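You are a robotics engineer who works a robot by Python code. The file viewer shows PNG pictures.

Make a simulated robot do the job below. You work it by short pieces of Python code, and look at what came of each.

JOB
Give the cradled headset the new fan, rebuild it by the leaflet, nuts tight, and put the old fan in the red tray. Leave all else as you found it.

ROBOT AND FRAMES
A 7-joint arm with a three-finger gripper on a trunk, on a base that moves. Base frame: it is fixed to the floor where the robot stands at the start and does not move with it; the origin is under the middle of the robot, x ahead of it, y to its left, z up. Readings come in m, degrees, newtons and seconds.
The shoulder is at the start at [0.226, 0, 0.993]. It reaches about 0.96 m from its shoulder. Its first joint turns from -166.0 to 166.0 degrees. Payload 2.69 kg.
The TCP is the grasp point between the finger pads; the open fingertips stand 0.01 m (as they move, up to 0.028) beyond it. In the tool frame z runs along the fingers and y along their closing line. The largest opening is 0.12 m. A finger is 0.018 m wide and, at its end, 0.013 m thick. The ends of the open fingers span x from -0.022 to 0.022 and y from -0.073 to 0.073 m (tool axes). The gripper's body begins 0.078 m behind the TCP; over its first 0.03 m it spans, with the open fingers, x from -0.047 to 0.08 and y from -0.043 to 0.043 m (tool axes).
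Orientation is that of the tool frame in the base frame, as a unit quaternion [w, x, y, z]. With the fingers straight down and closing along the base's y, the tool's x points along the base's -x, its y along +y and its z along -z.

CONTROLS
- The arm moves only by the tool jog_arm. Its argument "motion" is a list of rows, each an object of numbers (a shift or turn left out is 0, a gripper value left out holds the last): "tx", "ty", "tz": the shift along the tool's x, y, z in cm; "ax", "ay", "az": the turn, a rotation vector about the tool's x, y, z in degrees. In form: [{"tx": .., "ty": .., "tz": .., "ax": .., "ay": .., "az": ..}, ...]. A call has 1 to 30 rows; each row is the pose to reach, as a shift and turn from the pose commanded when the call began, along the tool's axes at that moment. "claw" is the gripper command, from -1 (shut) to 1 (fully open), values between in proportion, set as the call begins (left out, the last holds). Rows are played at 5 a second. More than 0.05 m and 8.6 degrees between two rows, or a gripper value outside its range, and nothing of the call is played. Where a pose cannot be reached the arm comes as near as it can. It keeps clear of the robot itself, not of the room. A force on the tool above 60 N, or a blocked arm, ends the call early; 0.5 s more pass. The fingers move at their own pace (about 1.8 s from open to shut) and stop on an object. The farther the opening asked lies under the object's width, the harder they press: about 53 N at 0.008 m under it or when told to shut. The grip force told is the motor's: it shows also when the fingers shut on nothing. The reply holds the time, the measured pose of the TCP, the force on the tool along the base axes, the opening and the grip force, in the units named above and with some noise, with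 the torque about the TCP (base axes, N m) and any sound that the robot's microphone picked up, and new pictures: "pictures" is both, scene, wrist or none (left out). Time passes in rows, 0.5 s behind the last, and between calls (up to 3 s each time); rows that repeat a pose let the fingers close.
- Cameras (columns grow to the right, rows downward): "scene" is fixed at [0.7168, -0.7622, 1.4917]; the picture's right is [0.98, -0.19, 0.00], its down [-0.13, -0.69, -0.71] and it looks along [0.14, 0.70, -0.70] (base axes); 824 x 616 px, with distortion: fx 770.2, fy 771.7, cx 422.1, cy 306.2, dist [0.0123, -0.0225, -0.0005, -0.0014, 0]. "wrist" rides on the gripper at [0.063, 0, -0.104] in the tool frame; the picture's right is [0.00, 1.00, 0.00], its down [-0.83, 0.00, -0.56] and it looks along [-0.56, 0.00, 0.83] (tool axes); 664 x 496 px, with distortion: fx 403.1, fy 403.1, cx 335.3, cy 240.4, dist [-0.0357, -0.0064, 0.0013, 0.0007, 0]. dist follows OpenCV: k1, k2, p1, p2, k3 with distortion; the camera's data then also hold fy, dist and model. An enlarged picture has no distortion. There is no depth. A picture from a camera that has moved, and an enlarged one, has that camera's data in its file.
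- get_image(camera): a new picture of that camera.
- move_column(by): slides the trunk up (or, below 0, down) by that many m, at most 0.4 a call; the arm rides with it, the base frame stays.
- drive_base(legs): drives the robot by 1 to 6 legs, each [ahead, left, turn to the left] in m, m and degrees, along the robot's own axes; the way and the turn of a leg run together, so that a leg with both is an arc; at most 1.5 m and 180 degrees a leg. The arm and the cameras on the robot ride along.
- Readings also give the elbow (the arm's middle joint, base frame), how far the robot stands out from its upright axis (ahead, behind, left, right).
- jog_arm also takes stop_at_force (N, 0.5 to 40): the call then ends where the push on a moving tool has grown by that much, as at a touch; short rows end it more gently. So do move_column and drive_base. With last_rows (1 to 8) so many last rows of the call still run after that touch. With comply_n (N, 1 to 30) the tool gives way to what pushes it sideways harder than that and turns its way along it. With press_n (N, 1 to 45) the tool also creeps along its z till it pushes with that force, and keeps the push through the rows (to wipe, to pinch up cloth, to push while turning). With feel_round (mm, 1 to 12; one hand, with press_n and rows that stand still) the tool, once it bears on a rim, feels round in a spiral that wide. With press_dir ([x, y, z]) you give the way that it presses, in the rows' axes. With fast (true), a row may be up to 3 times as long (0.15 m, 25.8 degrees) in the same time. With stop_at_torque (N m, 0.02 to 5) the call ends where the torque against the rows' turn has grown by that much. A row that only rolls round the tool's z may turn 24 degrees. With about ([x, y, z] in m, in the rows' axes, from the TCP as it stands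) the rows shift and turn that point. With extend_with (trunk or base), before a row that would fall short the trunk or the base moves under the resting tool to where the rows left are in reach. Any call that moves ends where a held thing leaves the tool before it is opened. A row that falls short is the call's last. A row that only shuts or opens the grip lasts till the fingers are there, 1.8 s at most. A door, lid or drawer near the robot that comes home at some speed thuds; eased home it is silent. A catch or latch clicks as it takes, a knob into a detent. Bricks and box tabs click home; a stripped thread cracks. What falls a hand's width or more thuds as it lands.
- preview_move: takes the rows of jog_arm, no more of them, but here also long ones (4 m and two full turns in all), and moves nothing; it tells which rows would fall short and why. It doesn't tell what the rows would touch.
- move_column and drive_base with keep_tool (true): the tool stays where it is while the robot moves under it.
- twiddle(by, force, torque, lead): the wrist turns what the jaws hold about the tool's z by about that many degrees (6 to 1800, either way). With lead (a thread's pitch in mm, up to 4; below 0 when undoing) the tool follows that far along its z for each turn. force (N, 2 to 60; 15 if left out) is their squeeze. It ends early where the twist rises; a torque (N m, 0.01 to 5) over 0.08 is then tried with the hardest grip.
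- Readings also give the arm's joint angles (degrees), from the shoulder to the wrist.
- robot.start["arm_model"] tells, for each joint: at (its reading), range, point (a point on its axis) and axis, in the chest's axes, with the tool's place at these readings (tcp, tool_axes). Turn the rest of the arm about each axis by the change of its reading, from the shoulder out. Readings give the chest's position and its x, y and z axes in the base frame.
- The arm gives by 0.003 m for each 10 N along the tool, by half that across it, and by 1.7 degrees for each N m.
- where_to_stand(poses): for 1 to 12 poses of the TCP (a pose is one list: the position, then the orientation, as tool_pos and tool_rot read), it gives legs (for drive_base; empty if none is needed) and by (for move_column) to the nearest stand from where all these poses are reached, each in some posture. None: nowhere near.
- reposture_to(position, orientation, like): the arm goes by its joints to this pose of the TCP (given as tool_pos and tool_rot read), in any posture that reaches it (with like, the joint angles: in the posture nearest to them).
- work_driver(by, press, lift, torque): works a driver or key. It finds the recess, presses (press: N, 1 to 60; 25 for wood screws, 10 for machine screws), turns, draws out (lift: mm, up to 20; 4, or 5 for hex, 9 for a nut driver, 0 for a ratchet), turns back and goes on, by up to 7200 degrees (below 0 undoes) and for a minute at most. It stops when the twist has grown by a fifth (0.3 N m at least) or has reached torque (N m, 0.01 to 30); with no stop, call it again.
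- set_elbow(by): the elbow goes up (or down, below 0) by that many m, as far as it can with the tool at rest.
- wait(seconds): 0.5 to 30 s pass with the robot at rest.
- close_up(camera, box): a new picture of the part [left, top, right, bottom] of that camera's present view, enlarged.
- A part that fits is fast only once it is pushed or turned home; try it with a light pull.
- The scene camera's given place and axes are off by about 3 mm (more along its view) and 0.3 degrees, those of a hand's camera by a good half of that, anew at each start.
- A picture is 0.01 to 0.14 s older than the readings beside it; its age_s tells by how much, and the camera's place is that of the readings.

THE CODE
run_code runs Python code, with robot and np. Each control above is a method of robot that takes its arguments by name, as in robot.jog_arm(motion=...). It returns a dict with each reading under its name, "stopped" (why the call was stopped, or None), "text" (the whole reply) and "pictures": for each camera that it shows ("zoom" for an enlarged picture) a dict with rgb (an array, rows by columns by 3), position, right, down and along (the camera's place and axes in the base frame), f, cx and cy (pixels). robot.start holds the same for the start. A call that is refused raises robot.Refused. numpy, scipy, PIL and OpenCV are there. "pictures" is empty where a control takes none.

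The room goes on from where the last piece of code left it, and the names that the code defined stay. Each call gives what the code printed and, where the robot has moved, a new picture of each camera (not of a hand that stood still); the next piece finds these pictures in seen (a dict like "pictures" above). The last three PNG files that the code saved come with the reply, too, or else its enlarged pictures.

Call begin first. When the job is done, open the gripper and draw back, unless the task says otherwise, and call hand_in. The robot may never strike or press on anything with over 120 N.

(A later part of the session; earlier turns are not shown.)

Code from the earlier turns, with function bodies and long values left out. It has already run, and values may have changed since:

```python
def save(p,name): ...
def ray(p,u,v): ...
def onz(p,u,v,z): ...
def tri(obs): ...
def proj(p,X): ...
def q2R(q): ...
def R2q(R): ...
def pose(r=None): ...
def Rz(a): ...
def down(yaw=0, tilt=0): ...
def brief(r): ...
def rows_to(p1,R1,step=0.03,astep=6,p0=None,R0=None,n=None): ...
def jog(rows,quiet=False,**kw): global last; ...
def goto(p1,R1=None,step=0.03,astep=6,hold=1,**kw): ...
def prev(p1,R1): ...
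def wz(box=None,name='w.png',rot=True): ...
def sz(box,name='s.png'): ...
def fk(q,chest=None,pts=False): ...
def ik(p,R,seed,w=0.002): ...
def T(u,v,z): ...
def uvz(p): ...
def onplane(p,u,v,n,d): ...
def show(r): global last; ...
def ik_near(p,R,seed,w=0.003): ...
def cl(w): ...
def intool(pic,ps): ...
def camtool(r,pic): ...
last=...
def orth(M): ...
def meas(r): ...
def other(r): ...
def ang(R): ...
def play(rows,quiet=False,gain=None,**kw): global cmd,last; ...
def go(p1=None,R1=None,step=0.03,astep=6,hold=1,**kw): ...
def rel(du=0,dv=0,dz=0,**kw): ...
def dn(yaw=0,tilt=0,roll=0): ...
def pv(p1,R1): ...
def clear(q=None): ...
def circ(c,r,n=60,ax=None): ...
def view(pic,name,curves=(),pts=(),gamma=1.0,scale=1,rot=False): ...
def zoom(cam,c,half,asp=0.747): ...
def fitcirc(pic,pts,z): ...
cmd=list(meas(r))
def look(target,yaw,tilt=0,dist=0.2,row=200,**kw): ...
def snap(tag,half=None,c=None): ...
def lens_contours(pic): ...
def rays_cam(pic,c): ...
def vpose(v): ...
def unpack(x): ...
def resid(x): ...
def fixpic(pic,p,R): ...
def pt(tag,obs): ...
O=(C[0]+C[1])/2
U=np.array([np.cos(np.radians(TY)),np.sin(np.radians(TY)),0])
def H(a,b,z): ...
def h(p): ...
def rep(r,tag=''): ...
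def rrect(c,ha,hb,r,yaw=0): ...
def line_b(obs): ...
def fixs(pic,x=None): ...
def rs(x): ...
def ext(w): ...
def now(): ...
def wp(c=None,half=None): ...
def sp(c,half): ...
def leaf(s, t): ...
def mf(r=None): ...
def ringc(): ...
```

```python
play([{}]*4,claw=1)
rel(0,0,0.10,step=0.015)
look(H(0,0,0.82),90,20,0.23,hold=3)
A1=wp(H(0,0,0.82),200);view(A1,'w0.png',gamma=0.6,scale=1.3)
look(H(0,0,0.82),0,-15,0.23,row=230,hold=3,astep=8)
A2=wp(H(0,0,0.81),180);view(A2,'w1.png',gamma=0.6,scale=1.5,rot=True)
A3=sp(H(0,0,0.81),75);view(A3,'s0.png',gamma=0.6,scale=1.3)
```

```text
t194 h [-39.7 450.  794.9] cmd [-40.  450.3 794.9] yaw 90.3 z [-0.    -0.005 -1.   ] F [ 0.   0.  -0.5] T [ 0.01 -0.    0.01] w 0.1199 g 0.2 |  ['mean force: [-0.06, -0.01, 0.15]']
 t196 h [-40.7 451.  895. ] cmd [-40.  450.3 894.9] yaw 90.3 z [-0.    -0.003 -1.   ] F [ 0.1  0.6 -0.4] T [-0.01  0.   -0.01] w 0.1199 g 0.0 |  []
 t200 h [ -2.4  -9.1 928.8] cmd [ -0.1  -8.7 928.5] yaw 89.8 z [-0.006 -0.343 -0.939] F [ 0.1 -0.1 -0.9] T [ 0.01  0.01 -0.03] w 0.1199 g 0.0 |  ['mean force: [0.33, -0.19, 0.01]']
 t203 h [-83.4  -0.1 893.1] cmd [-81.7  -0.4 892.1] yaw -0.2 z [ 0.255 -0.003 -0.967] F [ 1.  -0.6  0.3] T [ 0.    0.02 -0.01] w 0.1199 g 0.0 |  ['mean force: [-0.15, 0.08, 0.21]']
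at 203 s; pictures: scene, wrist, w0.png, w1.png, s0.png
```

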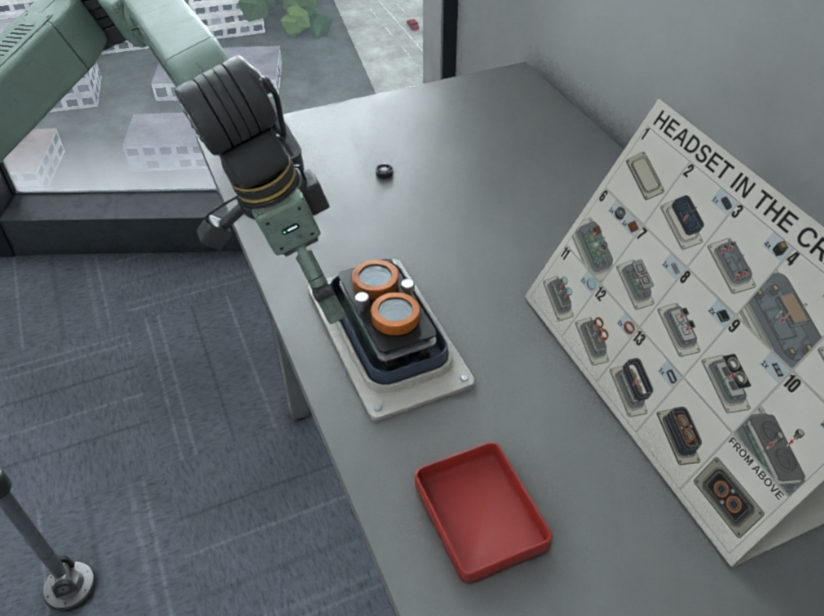

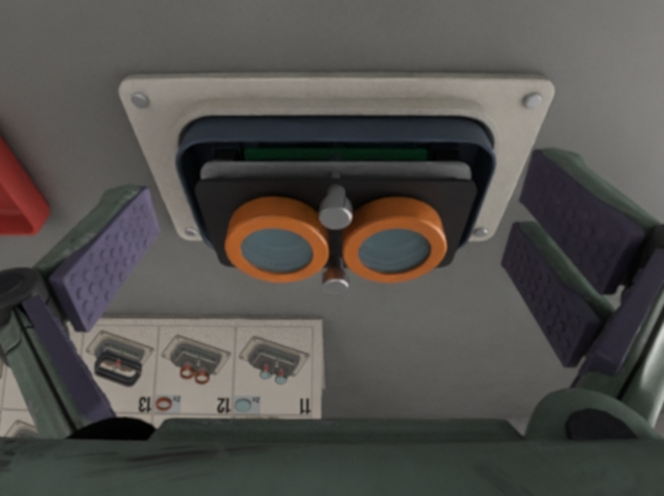

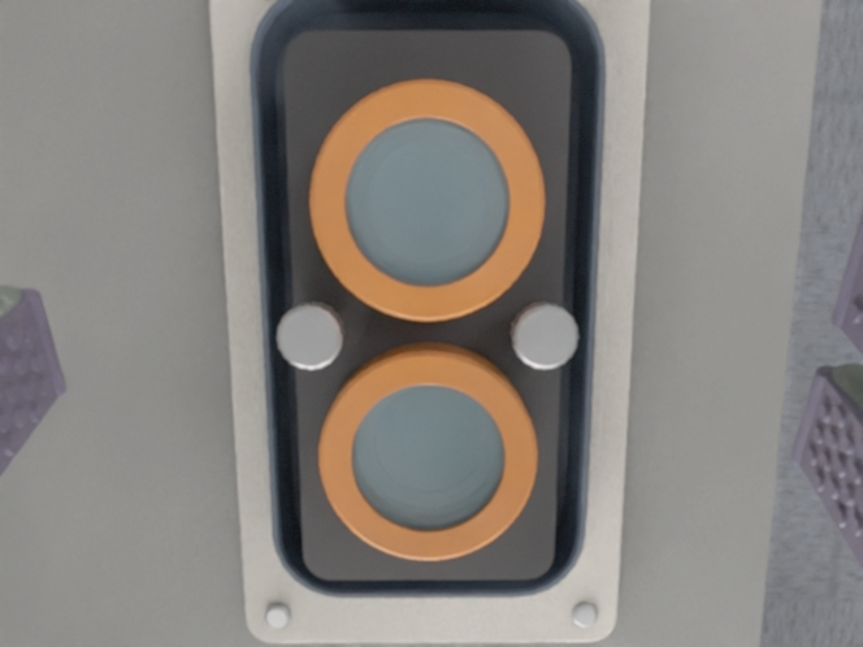

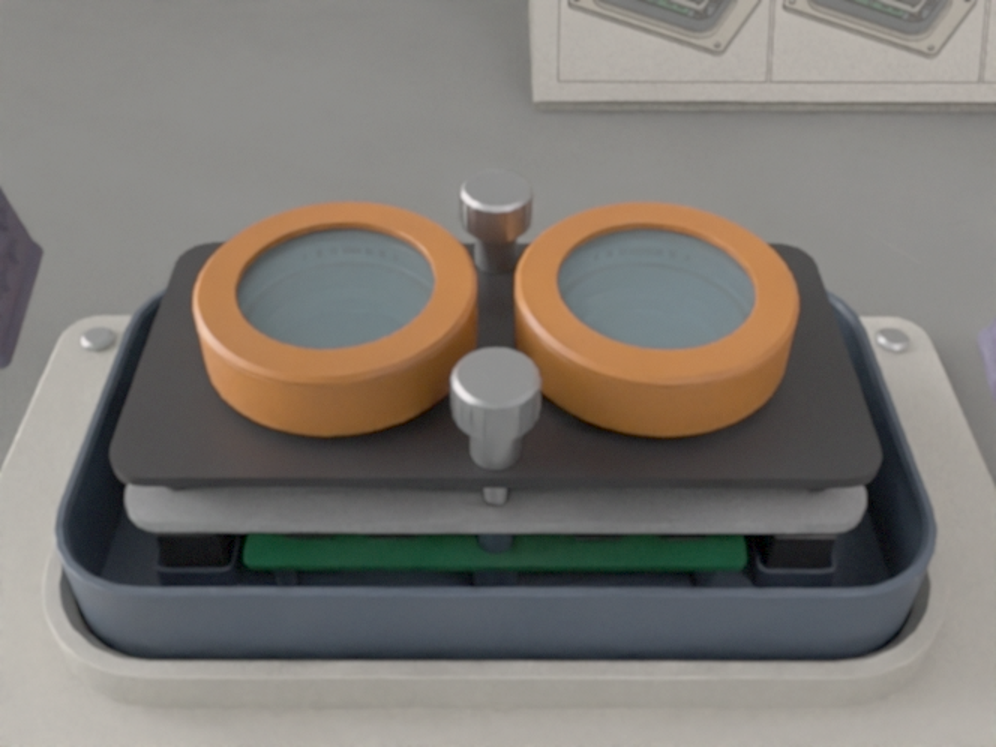

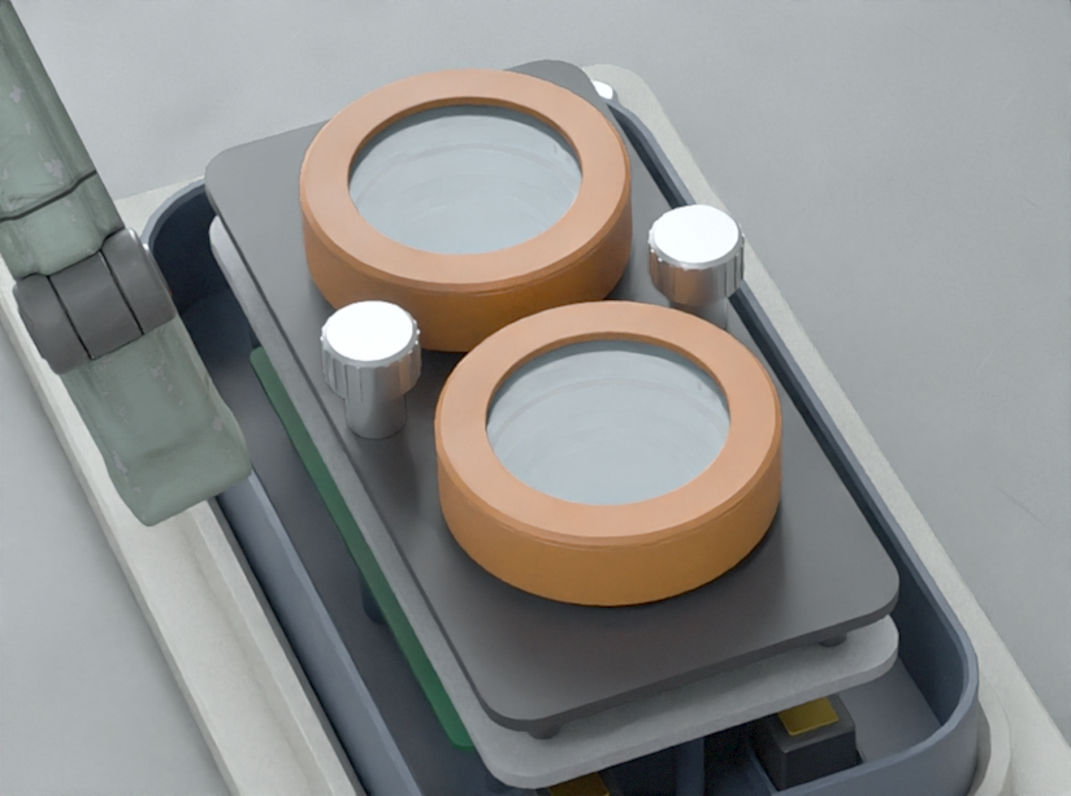

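```python
def lensfit(pic,z=0.8337):
    out=[]
    for c in lens_contours(pic):
        P=np.array([h(onz(pic,*p,z))[:2] for p in c])
        A=np.c_[2*P,np.ones(len(P))];s=np.linalg.lstsq(A,(P**2).sum(1),rcond=None)[0]
        out.append((s[:2]*1000).round(1).tolist()+[round(float(np.sqrt(s[2]+s[:2]@s[:2])*1000),1)])
    return out
print(lensfit(A1),lensfit(A2),lensfit(A3))
r2=lambda u,v:((996-u)/1.5,(747-v)/1.5)
for n,uv,a in [('ring top edge',(325,378),-0.0288),('ring bottom',(325,437),-0.0288),('nut top',(497,401),-0.0378),('nut head bottom',(497,437),-0.0378),('nut bottom',(495,468),-0.035),('carrier top',(400,476),-0.0375),('carrier bot',(400,486),-0.0375),('plate top',(400,522),-0.0375),('plate bot',(400,533),-0.0375),('shell rim',(400,592),-0.0493)]:
    print(n,h(onplane(A2,*r2(*uv),U,O@U+a)))
go(H(0,-0.033,0.90),dn(75),astep=8,claw=cl(0.074),hold=3)
go(H(0.0005,-0.033,0.872),dn(75),hold=3)
P=wp();print(lensfit(P))
w=0.074
def fingers(w,p=None,R=None,dz=0):
    if p is None: p,R=now()
    e=ext(w);out=[]
    for x0,x1,y0,y1 in [(-0.009,0.009,-w/2,-w/2-0.013),(0.004,0.022,w/2,w/2+0.013),(-0.022,-0.004,w/2,w/2+0.013)]:
        out.append(np.array([p+R@np.array([x,y,e])+[0,0,dz] for x,y in [(x0,y0),(x1,y0),(x1,y1),(x0,y1),(x0,y0)]]))
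    return out
view(A1,'w0.png',curves=fingers(w,dz=0.8345-(0.872-ext(w))),gamma=0.6)
```

```text
[[1.1, -32.9, 20.1], [1.0, 33.2, 20.1]] [[0.7, -32.8, 19.6], [0.4, 32.9, 19.5]] [[-1.0, 32.5, 20.5], [0.5, -33.1, 19.9]]
ring top edge [-0.0288  0.0317  0.8358]
ring bottom [-0.0288  0.0333  0.8199]
nut top [-0.0378 -0.0001  0.8391]
nut head bottom [-0.0378 -0.0001  0.8298]
nut bottom [-0.035   0.0003  0.8181]
carrier top [-0.0375  0.0182  0.8186]
carrier bot [-0.0375  0.0183  0.8157]
plate top [-0.0375  0.019   0.8049]
plate bot [-0.0375  0.0191  0.8014]
shell rim [-0.0493  0.0185  0.7984]
 t206 h [ -0.1 -33.  901. ] cmd [ -0.  -33.  900.2] yaw 74.9 z [-0.002  0.002 -1.   ] F [-0.3 -0.1 -0.3] T [-0.05 -0.02  0.01] w 0.0743 g 0.0 |  ['mean force: [-0.14, 0.25, 0.26]']
 t207 h [  1.2 -33.9 871.8] cmd [  0.6 -33.2 872. ] yaw 74.8 z [-0.     0.001 -1.   ] F [-0.2 -0.9 -0.3] T [ 0.01 -0.01 -0.03] w 0.0743 g 0.0 |  ['mean force: [0.17, -0.17, -0.39]']
[[0.3, -33.4, 20.0], [0.2, 32.3, 20.0]]
at 207 s; pictures: scene, wrist, w0.png
```

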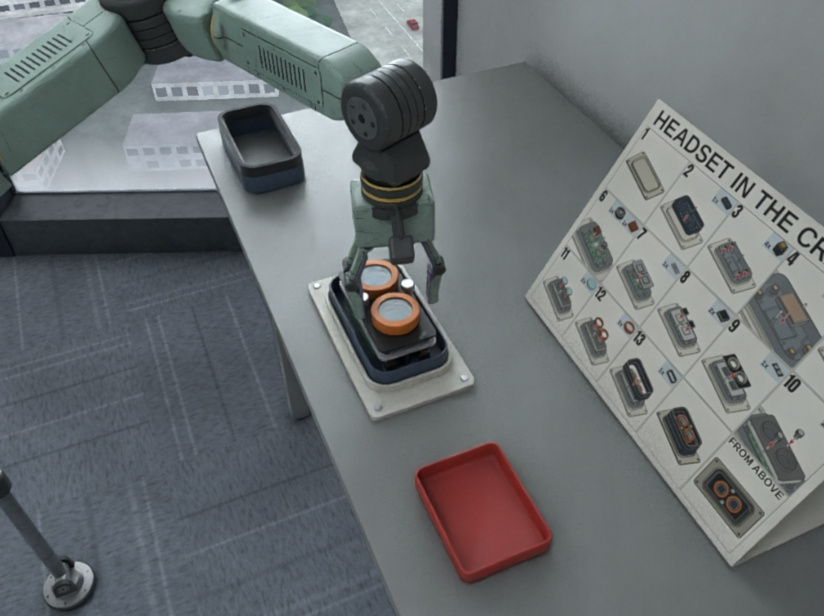

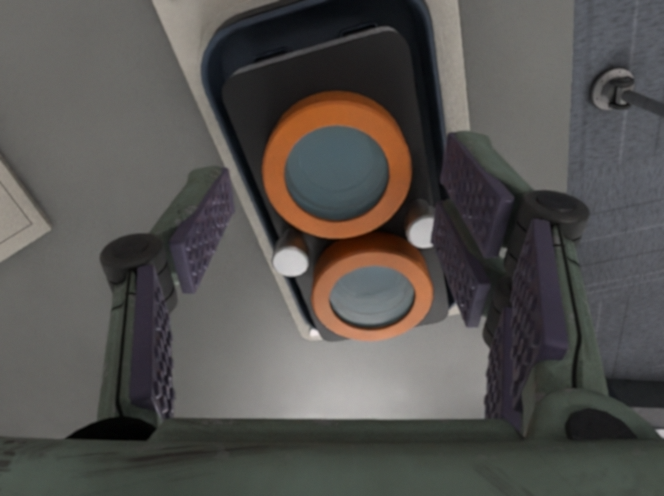

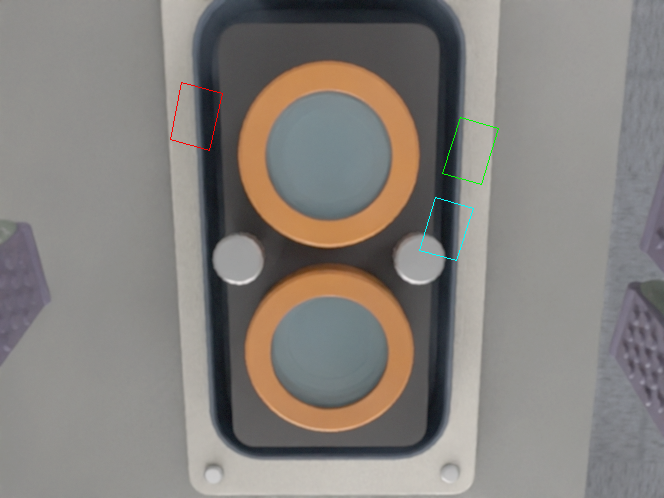

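```python
go(H(0.0005,-0.033,0.872),dn(103),hold=3)
view(A1,'w0.png',curves=fingers(w,dz=0.8345-(0.872-ext(w)))+fingers(0.058,dz=0.8345-(0.872-ext(0.058))),gamma=0.6)
go(H(0.0005,-0.033,0.8495),dn(103),step=0.003,stop_at_force=3,hold=2)
if not last['stopped']:
    play([{}]*6,claw=cl(0.055))
    RING_R=dict(cmd=(cmd[0].copy(),cmd[1].copy()),meas=meas(last),w=last['width'])
    for i in range(5):
        rel(0,0,0.001,hold=3,quiet=True)
        print(i,(h(meas(last)[0])*1000).round(1),'F',mf().round(1),uvz(last['wrist_torque']).round(2),ringc(),other(last)[1:],last['stopped'])
view(sp(H(0,-0.02,0.82),69),'s0.png',gamma=0.6)
```

```text
t208 h [  0.  -33.5 871.9] cmd [  0.4 -33.1 872. ] yaw 102.9 z [ 0.001  0.001 -1.   ] F [ 0.   0.  -0.3] T [-0.04  0.01 -0.01] w 0.0743 g 0.2 |  ['mean force: [-0.11, 0.33, 0.06]']
 t211 h [ -0.2 -33.1 850. ] cmd [  0.4 -33.  849.6] yaw 103.0 z [-0.001  0.001 -1.   ] F [-0.   0.7  0.1] T [-0.   -0.01 -0.01] w 0.0743 g 0.1 |  ['mean force: [0.07, 0.46, -0.21]']
 t212 h [ -0.1 -33.  850.3] cmd [  0.3 -33.  849.7] yaw 103.0 z [ 0.001  0.002 -1.   ] F [0.2 0.3 0.8] T [ 0.02 -0.01  0.02] w 0.0572 g 7.7 |  ['mean force: [0.56, 0.21, 0.34]']
0 [ -0.1 -33.  850.2] F [ 0.1 -0.2 -2.2] [-0.01 -0.04 -0.02] [([335.0, 195.7], 118.0), ([299.2, 328.8], 94.0)] [] None
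1 [  0.  -33.  850.2] F [-0.4  0.2 -2.7] [-0.01 -0.04 -0.02] [([334.9, 195.7], 117.0), ([299.3, 328.8], 94.0)] [] None
2 [  0.6 -32.7 851.2] F [-0.4  0.1 -3.5] [-0.    0.04  0.  ] [([335.2, 195.7], 117.0), ([299.4, 327.8], 94.0)] [] None
3 [  0.  -33.2 852.4] F [-0.5  0.7 -4.9] [-0.02  0.04  0.01] [([335.0, 196.8], 117.0), ([299.4, 326.8], 93.0)] [] None
4 [ -0.5 -33.8 855.8] F [ 0.1  1.1 -3. ] [ 0.02 -0.02  0.01] [([334.6, 195.2], 115.0), ([300.7, 321.5], 92.0)] ['heard: pop'] None
at 217 s; pictures: scene, wrist, w0.png, s0.png
```

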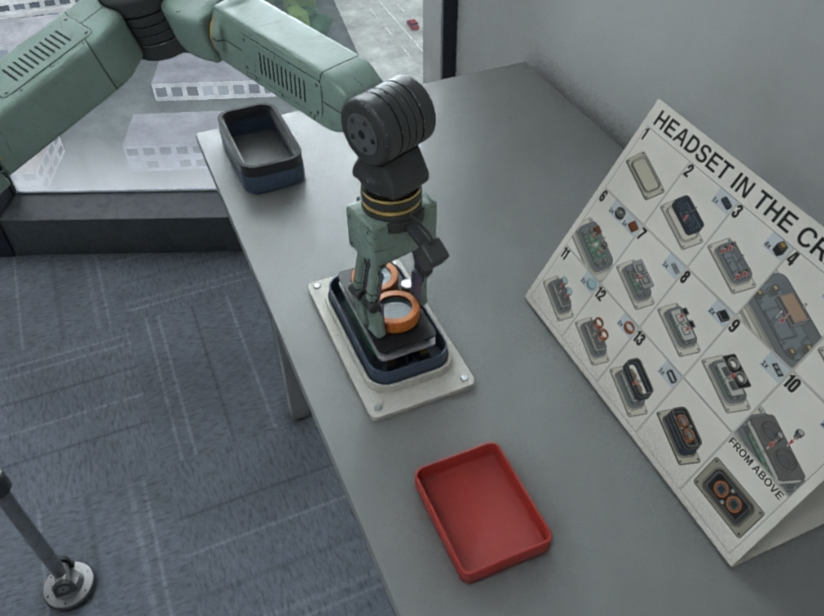

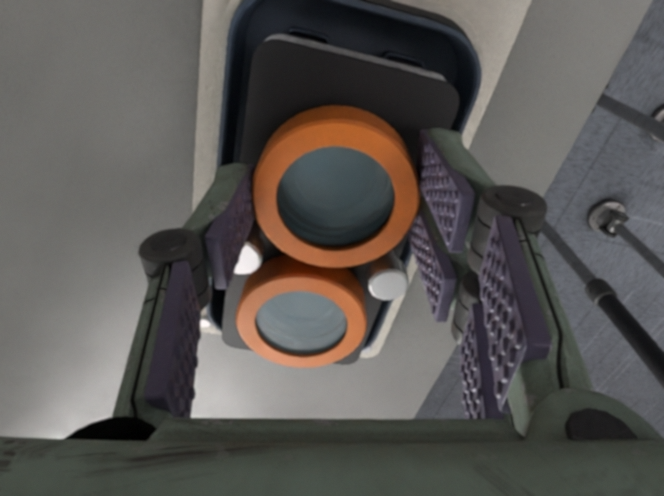

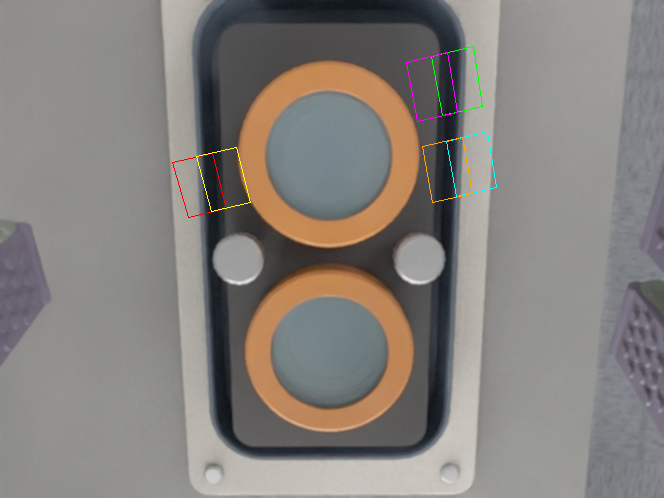

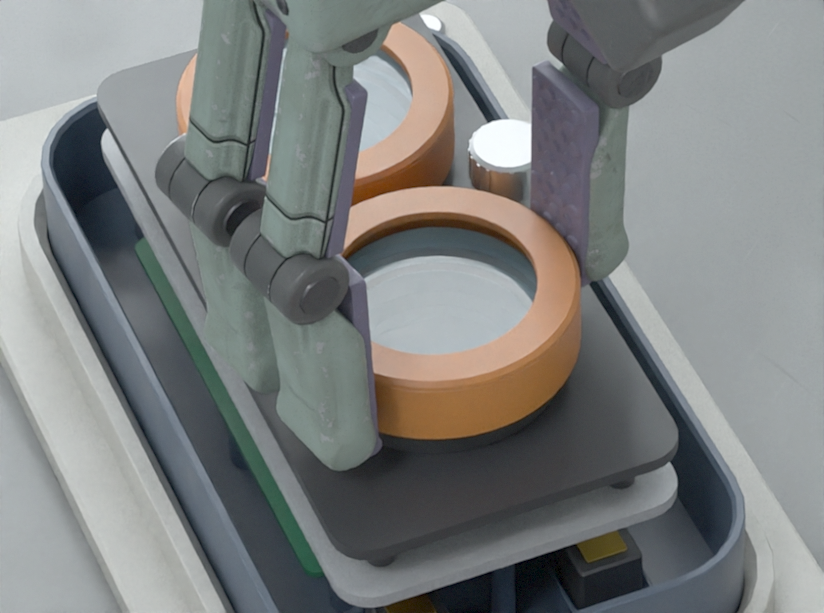

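```python
rel(0,0,0.016,step=0.002,stop_at_force=4,hold=2)
rel(0,0,0.03,step=0.01,hold=2)
view(sp(H(0,-0.02,0.83),69),'s0.png',gamma=0.6)
go(H(0.125,-0.07,0.90),dn(103),step=0.02)
go(H(0.125,-0.07,0.802),dn(103),step=0.015,hold=2)
rel(0,0,-0.018,step=0.001,stop_at_force=2,hold=0)
RING_R['put']=(cmd[0].copy(),cmd[1].copy())
view(sp(H(0.125,-0.07,0.78),69),'s1.png',gamma=0.6)
```

```text
t219 h [ -0.6 -33.7 871.2] cmd [  0.3 -33.  870.7] yaw 103.0 z [-0.  0. -1.] F [ 0.7 -0.1 -1. ] T [-0.02 -0.02  0.01] w 0.0572 g 8.1 |  ['mean force: [-0.1, -0.33, -0.1]']
 t221 h [ -1.5 -32.8 900.6] cmd [  0.3 -33.  900.7] yaw 103.0 z [-0.001  0.001 -1.   ] F [ 0.2  0.1 -0.1] T [0.05 0.01 0.  ] w 0.0572 g 8.0 |  ['mean force: [-0.46, 0.3, 0.45]']
 t223 h [123.6 -69.7 899.5] cmd [124.7 -69.9 899.9] yaw 102.9 z [-0.004  0.002 -1.   ] F [-0.5  0.7  0.1] T [-0.01 -0.01  0.  ] w 0.0572 g 8.0 |  []
 t224 h [124.2 -70.9 801.8] cmd [124.8 -70.2 802. ] yaw 102.9 z [-0.     0.001 -1.   ] F [-0.3 -0.  -0.5] T [ 0.02 -0.03  0.  ] w 0.0572 g 7.7 |  ['mean force: [0.02, -0.76, -0.75]']
 t228 h [123.9 -70.6 790.4] cmd [123.9 -70.6 790.4] yaw 103.0 z [-0.001  0.001 -1.   ] F [-0.3 -0.   0.3] T [0. 0. 0.] w 0.0572 g 8.4 | stopped in row 15: the force on the tool changed by as much as was ask []
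at 228 s; pictures: scene, wrist, s0.png, s1.png
```

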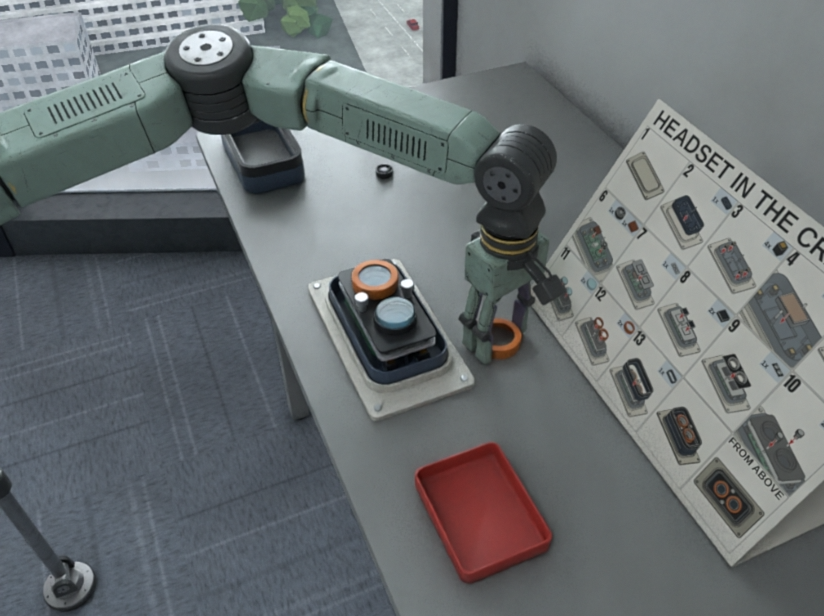

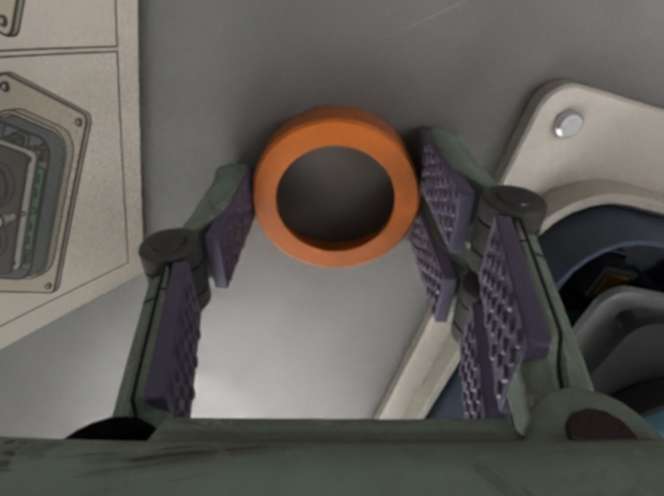

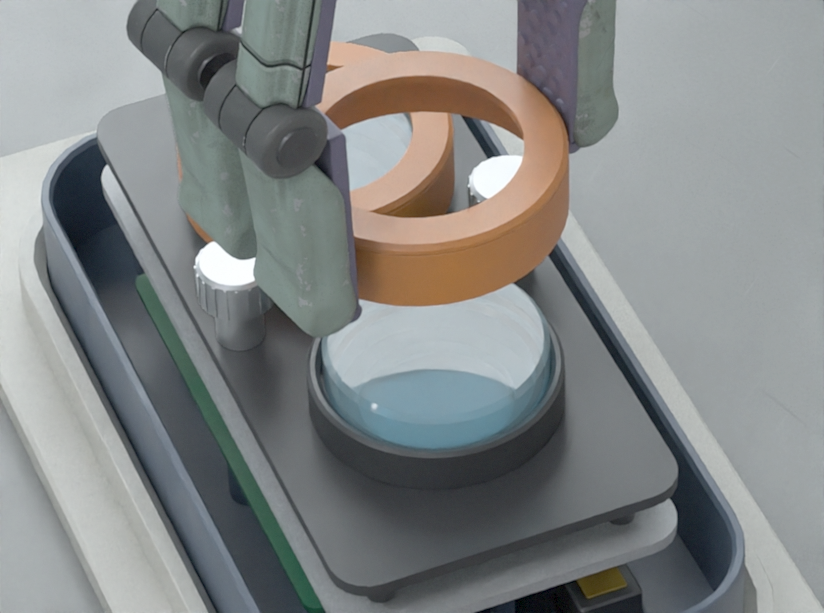

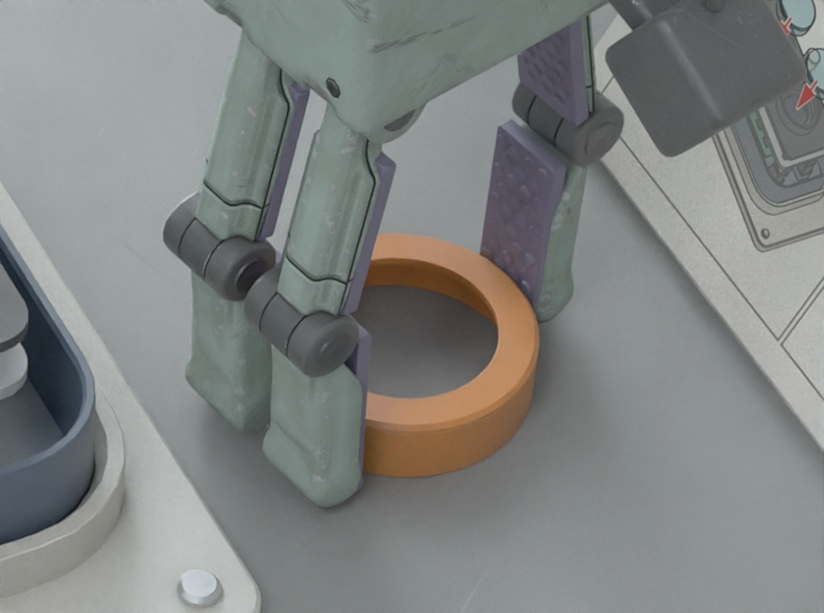

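```python
def release(w,up=0.9):
    play([{}]*3,claw=cl(w),quiet=True)
    rel(0,0,0.02,step=0.007,hold=0,quiet=True)
    p=cmd[0].copy();p[2]=up;go(p,step=0.025,hold=0,quiet=True)
release(0.072)
go(H(0,0.033,0.90),dn(77),astep=8,claw=cl(0.074),hold=1)
go(H(0.0003,0.033,0.872),dn(77),hold=3)
P=wp();print(lensfit(P))
go(H(0.0003,0.033,0.8495),dn(77),step=0.003,stop_at_force=3,hold=2)
if not last['stopped']:
    play([{}]*6,claw=cl(0.0545))
    RING_L=dict(cmd=(cmd[0].copy(),cmd[1].copy()),meas=meas(last),w=last['width'])
    for i in range(6):
        rel(0,0,0.001,hold=3,quiet=True)
        print(i,(h(meas(last)[0])*1000).round(1),'F',mf().round(1),uvz(last['wrist_torque']).round(2),other(last)[1:],last['stopped'])
        if 'pop' in last['text']: break
view(sp(H(0,0.0,0.82),75),'s0.png',gamma=0.6)
```

```text
t233 h [ -0.4  32.8 898.3] cmd [ -0.1  33.  899.7] yaw 77.1 z [ 0.002 -0.003 -1.   ] F [ 0.2 -0.1 -0.1] T [0.05 0.03 0.03] w 0.0736 g 0.1 |  []
 t234 h [  0.2  34.3 871. ] cmd [  0.3  33.3 871.8] yaw 77.1 z [-0.001 -0.001 -1.   ] F [-0.2 -0.5 -0.3] T [-0.02 -0.02  0.  ] w 0.0736 g 0.1 |  ['mean force: [0.21, 0.03, -0.27]']
[[-0.3, 32.3, 20.1]]
 t236 h [  1.   34.2 850.4] cmd [  0.4  33.2 849.7] yaw 77.1 z [ 0.    -0.002 -1.   ] F [ 0.7  0.5 -0.7] T [ 0.02 -0.03 -0.01] w 0.0736 g 0.0 |  ['mean force: [0.01, 0.12, -0.04]']
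 t238 h [  1.1  34.2 850.5] cmd [  0.6  33.4 849.8] yaw 77.0 z [-0.    -0.002 -1.   ] F [ 0.4 -0.7  0.5] T [-0.   -0.01 -0.01] w 0.0573 g 11.3 |  ['mean force: [-0.01, 0.15, 0.03]']
0 [  0.9  34.2 850.2] F [-0.4 -0.1 -0.3] [0.06 0.03 0.01] [] None
1 [  0.8  33.1 851.4] F [ 0.8  0.5 -0.7] [ 0.07  0.03 -0.02] [] None
2 [  1.1  34.  851.9] F [-0.4 -0.2 -3.8] [ 0.05  0.02 -0.01] [] None
3 [  2.1  33.2 853.5] F [-0.3 -0.3 -4. ] [0.04 0.06 0.  ] [] None
4 [  0.7  34.  855. ] F [ 0.1 -0.1 -0.2] [-0.01  0.04  0.02] ['heard: pop'] None
at 244 s; pictures: scene, wrist, s0.png
```

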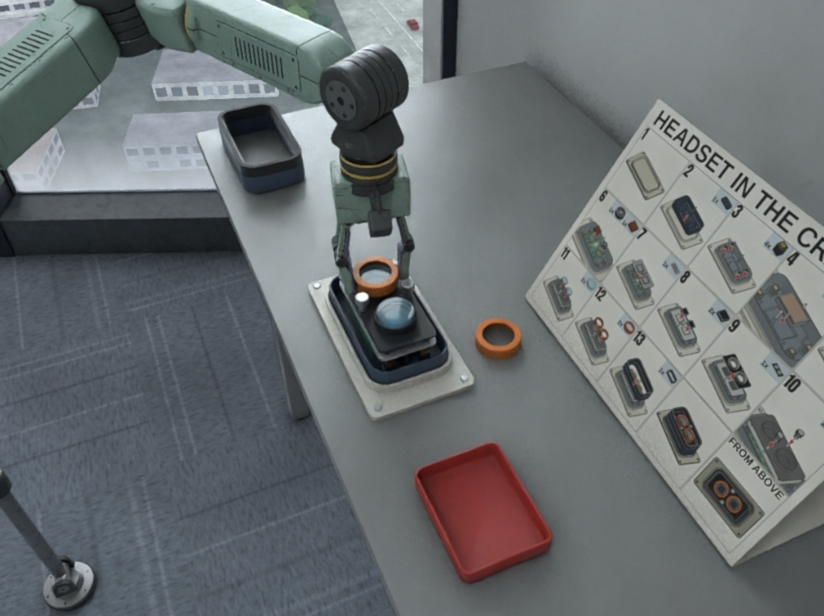

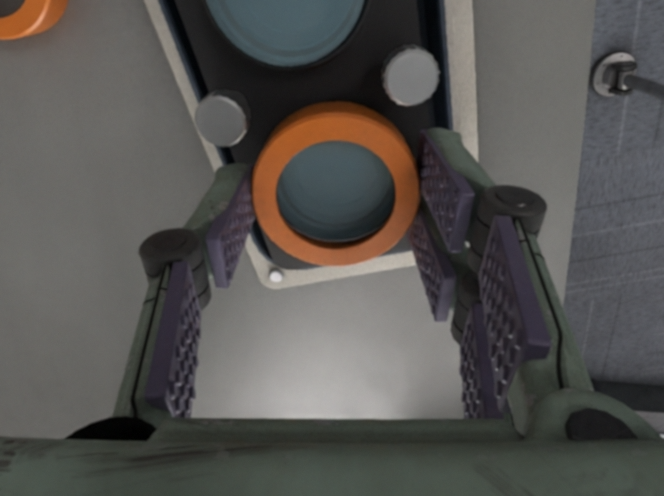

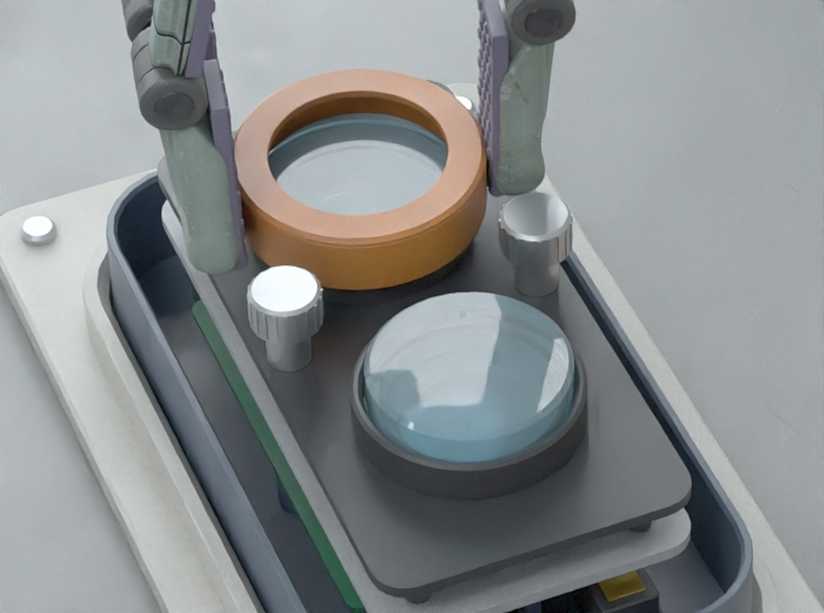

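```python
rel(0,0,0.016,step=0.002,stop_at_force=4,hold=1)
rel(0,0,0.03,step=0.01,hold=0)
go(H(0.125,0.14,0.90),dn(77),step=0.02)
go(H(0.125,0.14,0.799),dn(77),step=0.015,hold=2)
rel(0,0,-0.015,step=0.001,stop_at_force=2,hold=0)
RING_L['put']=(cmd[0].copy(),cmd[1].copy())
release(0.072)
look(H(0,0,0.82),90,25,0.21,hold=3,claw=1)
B1=wp(H(0,0,0.82),170);view(B1,'w0.png',gamma=0.6,scale=1.5)
look(H(0,0,0.825),0,-30,0.21,row=240,hold=3,astep=8)
B2=wp(H(0,0,0.82),130);view(B2,'w1.png',gamma=0.6,scale=1.5,rot=True)
print(last['joint angles'])
```

```text
t246 h [  0.9  33.7 872. ] cmd [  0.6  33.4 870.8] yaw 77.2 z [-0.    -0.002 -1.   ] F [-0.   0.7 -1.2] T [ 0.03  0.02 -0.02] w 0.0573 g 10.9 |  []
 t247 h [  0.2  34.3 902. ] cmd [  0.6  33.4 900.8] yaw 77.1 z [ 0.001 -0.003 -1.   ] F [ 0.3 -0.6  0.2] T [-0.02  0.01 -0.01] w 0.0573 g 10.8 |  []
 t249 h [123.9 140.1 899.6] cmd [124.8 140.  899.9] yaw 77.1 z [-0.001 -0.003 -1.   ] F [ 0.2 -0.3 -0.3] T [ 0.02 -0.   -0.03] w 0.0573 g 10.7 |  []
 t251 h [124.6 140.1 799.6] cmd [124.9 140.  799.1] yaw 77.2 z [-0.    -0.002 -1.   ] F [ 0.  -0.3 -0.8] T [-0.01 -0.02 -0.02] w 0.0573 g 11.3 |  ['mean force: [-0.04, 0.13, -0.51]']
 t254 h [125.3 140.9 789.4] cmd [125.3 140.9 789.4] yaw 77.0 z [-0.    -0.003 -1.   ] F [-1.  -0.1  1.2] T [-0.02 -0.03 -0.01] w 0.0573 g 15.1 | stopped in row 13: the force on the tool changed by as much as was ask []
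 t260 h [  0.4   3.  908.6] cmd [  0.4   2.2 908.8] yaw 89.9 z [ 0.003 -0.424 -0.906] F [-0.2  0.8  0. ] T [-0.02 -0.04  0.  ] w 0.1199 g 0.0 |  ['mean force: [-0.07, -0.48, -0.27]']
 t263 h [-83.5  -1.  859.3] cmd [-82.1  -0.6 859.4] yaw -0.2 z [ 0.499 -0.002 -0.866] F [ 0.5  0.6 -0.1] T [ 0.    0.   -0.01] w 0.1199 g 0.1 |  ['mean force: [0.06, 0.29, 0.01]']
[-46.6, 107.9, 84.3, 140.0, 104.2, 82.8, 82.5]
at 263 s; pictures: scene, wrist, w0.png, w1.png
```

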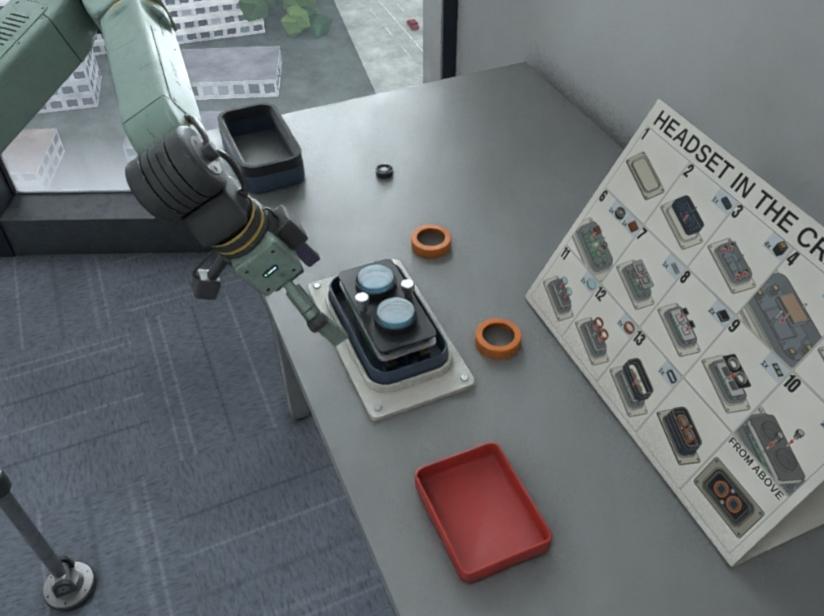

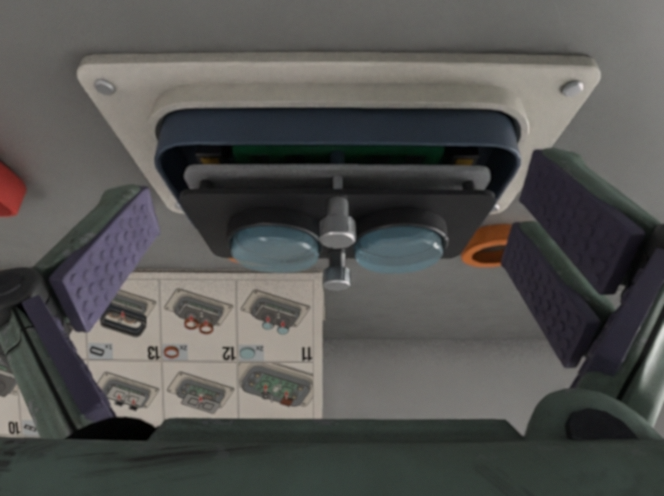

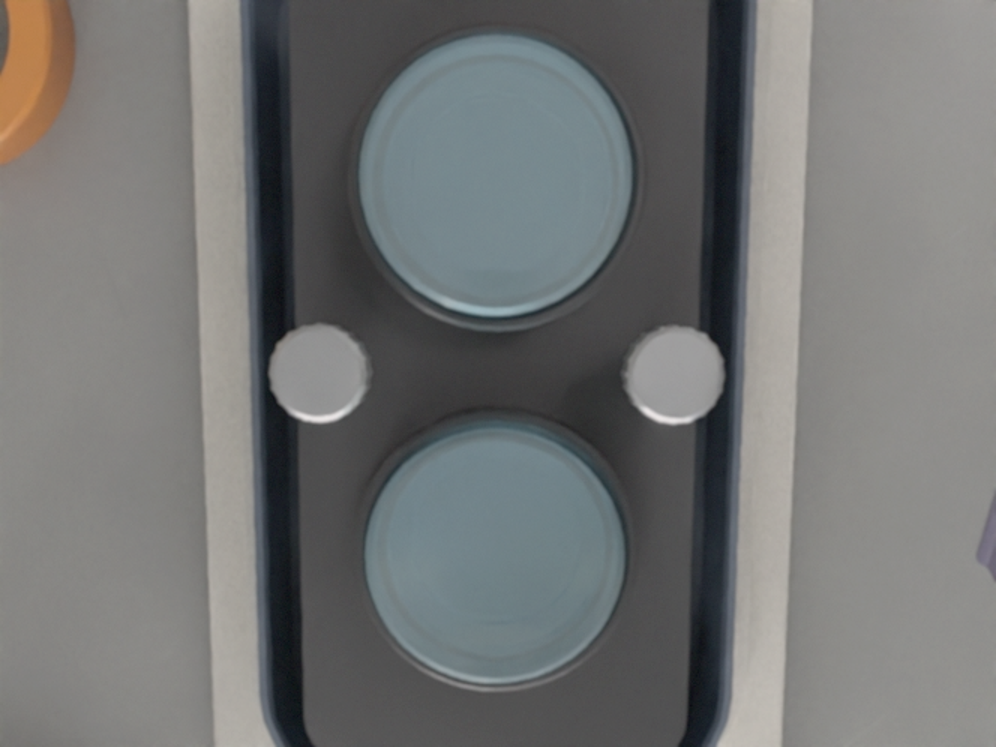

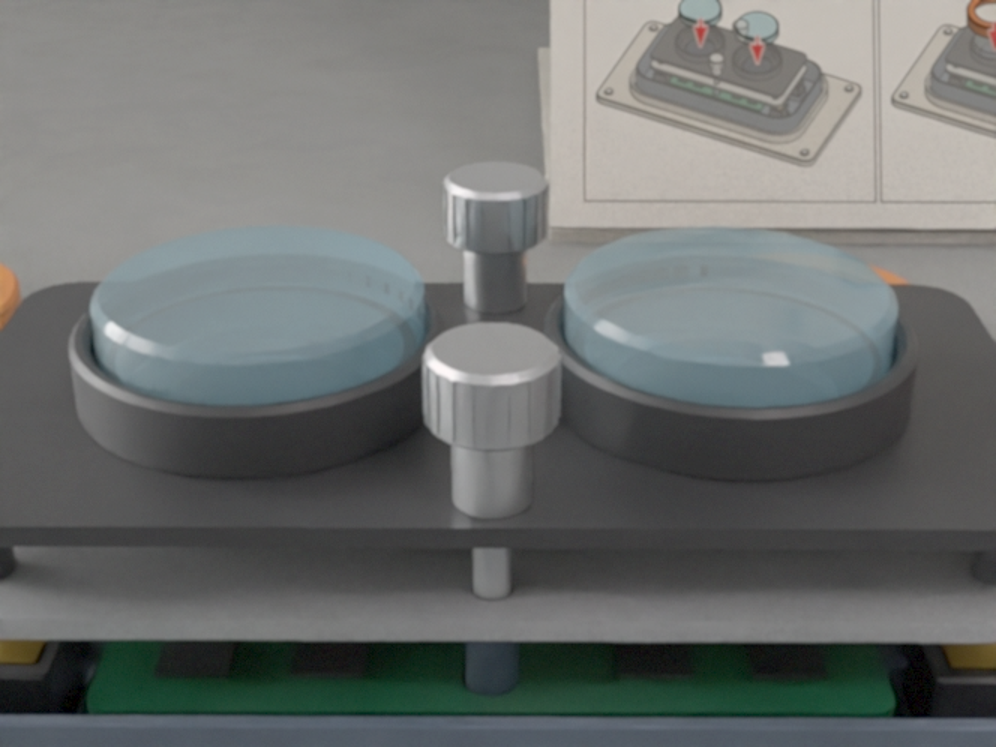

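```python
pt2=lambda tag,obs:(lambda X,e:(print(tag,(h(X)*1000).round(1),e),X)[1])(*tri(obs))
n1=pt2('nut near',[(B1,674/1.5,374/1.5),(B2,*r2(492,351))])
n2=pt2('nut far',[(B1,320/1.5,373/1.5),(B2,*r2(496,181))])
a0=(h(n1)[0]+h(n2)[0])/2
for n,uv,a in [('barrel top',(235,410),-0.0255),('barrel bottom',(240,477),-0.0255),('lens edge',(240,364),-0.023),('nut top',(492,384),-0.0382),('nut head bottom',(492,446),-0.0382),('nut bottom',(492,518),-0.035),('carrier top',(400,528),-0.0375),('carrier bot',(400,544),-0.0375),('stud at plate',(492,598),-0.0325),('plate top',(400,622),-0.0375),('plate bot',(400,640),-0.0375),('boss at board',(492,693),-0.0335),('shell rim',(400,717),-0.0485)]:
    print(n,(h(onplane(B2,*r2(*uv),U,O@U+a0+a))*1000).round(1))
def fc(pic,pts,z,k=1.0):
    P=np.array([h(onz(pic,(p[0]+.5)/k-.5,(p[1]+.5)/k-.5,z))[:2] for p in pts])
    A=np.c_[2*P,np.ones(len(P))];s=np.linalg.lstsq(A,(P**2).sum(1),rcond=None)[0]
    return (s[:2]*1000).round(2),round(float(np.sqrt(s[2]+s[:2]@s[:2])*1000),2)
print('lensR',fc(B1,[(359,175),(635,175),(497,32),(497,318)],0.831,1.5),'barrel',fc(B1,[(348,180),(645,180),(497,25),(497,332)],0.826,1.5))
print('lensL',fc(B1,[(365,552),(627,552),(496,424),(496,684)],0.831,1.5))
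print('nut',fc(B1,[(623,374),(725,374),(674,324),(674,425)],0.836,1.5))
print('stud dia',np.linalg.norm(onplane(B2,*r2(473,570),U,O@U-0.03)-onplane(B2,*r2(511,570),U,O@U-0.03)),'shank',np.linalg.norm(onplane(B2,*r2(452,480),U,O@U-0.03)-onplane(B2,*r2(532,480),U,O@U-0.03)))
```

```text
nut near [-29.5  -0.5 837.7] [1.07, 1.07]
nut far [ 29.5  -0.5 838. ] [1.02, 1.02]
barrel top [-25.5  32.5 827.5]
barrel bottom [-25.5  32.6 817.9]
lens edge [-23.   31.9 832.7]
nut top [-38.2   0.5 837.8]
nut head bottom [-38.2   0.5 829.7]
nut bottom [-35.    0.6 817.9]
carrier top [-37.5  11.6 818. ]
carrier bot [-37.5  11.6 815.8]
stud at plate [-32.5   0.6 804.5]
plate top [-37.5  11.9 804.3]
plate bot [-37.5  12.  801.6]
boss at board [-33.5   0.6 790.3]
shell rim [-48.5  11.4 798.6]
lensR (array([  0.18, -33.98]), 23.27) barrel (array([  0.26, -33.84]), 25.65)
lensL (array([ 0.13, 31.1 ]), 23.34)
nut (array([-29.72,  -1.34]), 8.53)
stud dia 0.0048327138601546625 shank 0.009871656905641036
at 263 s; pictures: none, as the robot has not moved
```

```python
go(H(-0.06,-0.02,0.90),dn(20,-15),astep=8)
go(H(0.0002,-0.0333,0.90),dn(103),astep=8,claw=cl(0.06),hold=1)
go(H(0.0002,-0.0333,0.872),dn(103),hold=3)
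P=wp(H(0,-0.033,0.83),120);view(P,'w0.png',gamma=0.6,curves=[circ(H(0.0002,-0.0333,0.8325),0.0233)])
go(H(0.0002,-0.0333,0.8558),dn(103),step=0.003,stop_at_force=3,hold=2)
if not last['stopped']:
    play([{}]*6,claw=cl(0.0435))
    LENS_R=dict(cmd=(cmd[0].copy(),cmd[1].copy()),meas=meas(last),w=last['width'])
view(sp(H(0,-0.025,0.83),69),'s0.png',gamma=0.6)
```

```text
t265 h [-60.2 -19.6 900.4] cmd [-60.  -19.9 900.1] yaw 19.9 z [ 0.243  0.09  -0.966] F [ 0.3 -0.5  0.8] T [-0.03  0.07 -0.02] w 0.1199 g 0.0 |  []
 t268 h [  1.8 -33.6 899.2] cmd [  0.5 -33.4 899.8] yaw 102.9 z [-0.     0.002 -1.   ] F [-0.8 -0.2  0.4] T [-0.01 -0.01  0.  ] w 0.0601 g 0.1 |  []
 t268 h [  0.  -33.3 870.8] cmd [  0.2 -33.3 871.8] yaw 102.8 z [-0.001  0.002 -1.   ] F [ 0.1 -0.4  0. ] T [-0.04 -0.02 -0.06] w 0.0601 g 0.0 |  ['mean force: [-0.06, -0.28, -0.18]']
 t270 h [ -0.7 -33.9 856.2] cmd [  0.  -33.4 855.9] yaw 102.8 z [-0.     0.002 -1.   ] F [-0.7  0.5  0.1] T [-0.01  0.02  0.03] w 0.0601 g 0.1 |  ['mean force: [0.25, -0.24, 0.15]']
 t272 h [ -0.7 -33.9 856.3] cmd [ -0.1 -33.5 856. ] yaw 102.8 z [-0.     0.002 -1.   ] F [ 0.1 -0.   0.5] T [-0.01 -0.01  0.02] w 0.0446 g 8.0 |  ['mean force: [0.08, 0.05, 0.15]']
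at 272 s; pictures: scene, wrist, w0.png, s0.png
```

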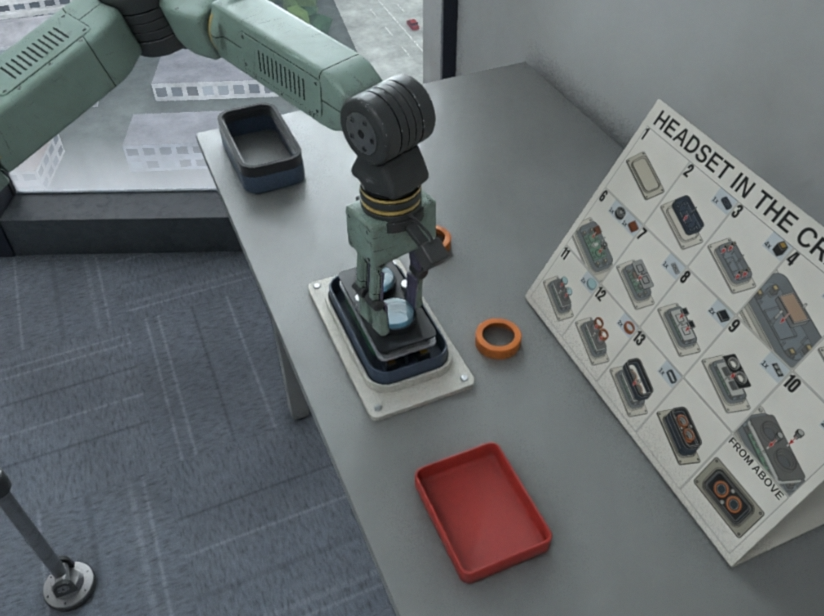

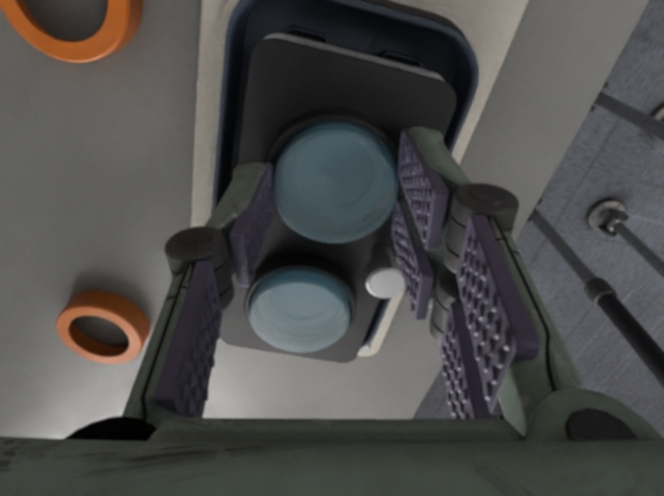

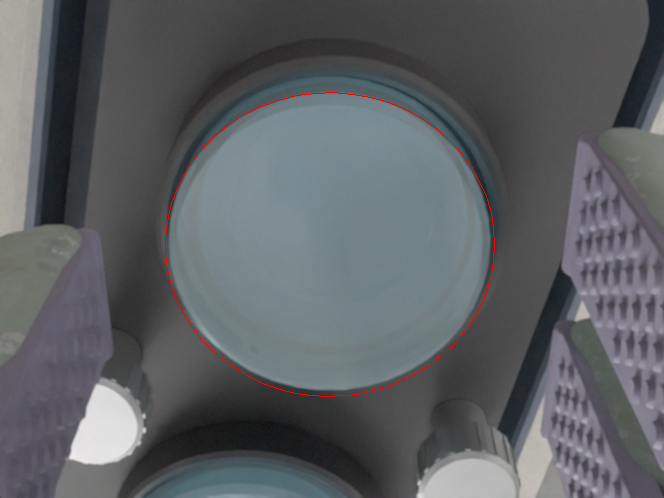

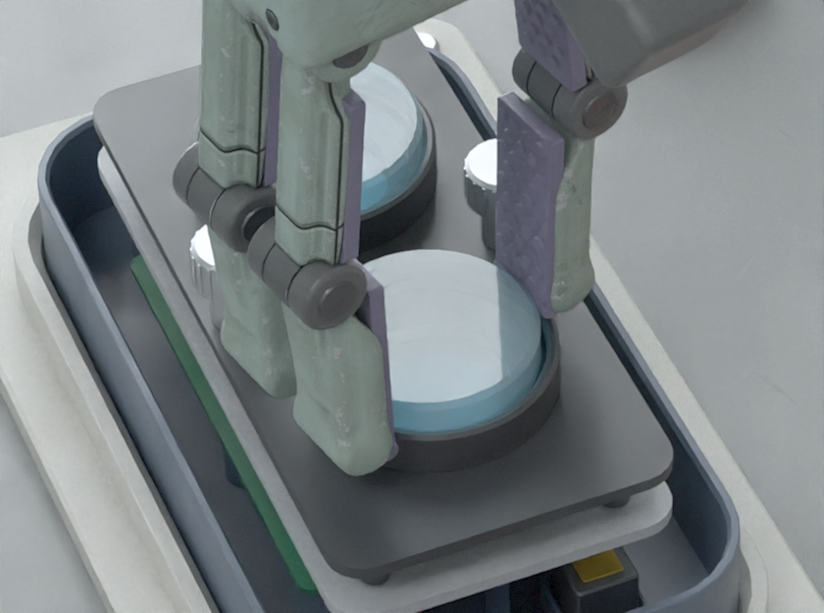

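```python
LENS_R['pic0']=wp((335,190),130)
rel(0,0,0.008,step=0.001,stop_at_force=4,hold=2)
rel(0,0,0.012,step=0.004,hold=2)
LENS_R['pic1']=wp((335,190),130)
view(LENS_R['pic1'],'w0.png',gamma=0.6)
view(sp(H(0,-0.025,0.835),69),'s0.png',gamma=0.6)
```

```text
t274 h [  0.2 -33.6 862. ] cmd [ -0.1 -33.5 864. ] yaw 102.8 z [ 0.     0.002 -1.   ] F [-0.2 -0.8 -0.1] T [ 0.04 -0.06 -0.04] w 0.0446 g 7.8 |  ['mean force: [-0.16, 0.23, -0.33]']
 t276 h [  0.3 -33.  874.6] cmd [ -0.1 -33.5 876. ] yaw 102.9 z [-0.     0.002 -1.   ] F [ 0.1 -0.3 -0.4] T [ 0.03 -0.02  0.02] w 0.0446 g 7.5 |  ['mean force: [-0.01, -0.04, -0.43]']
at 276 s; pictures: scene, wrist, w0.png, s0.png
```

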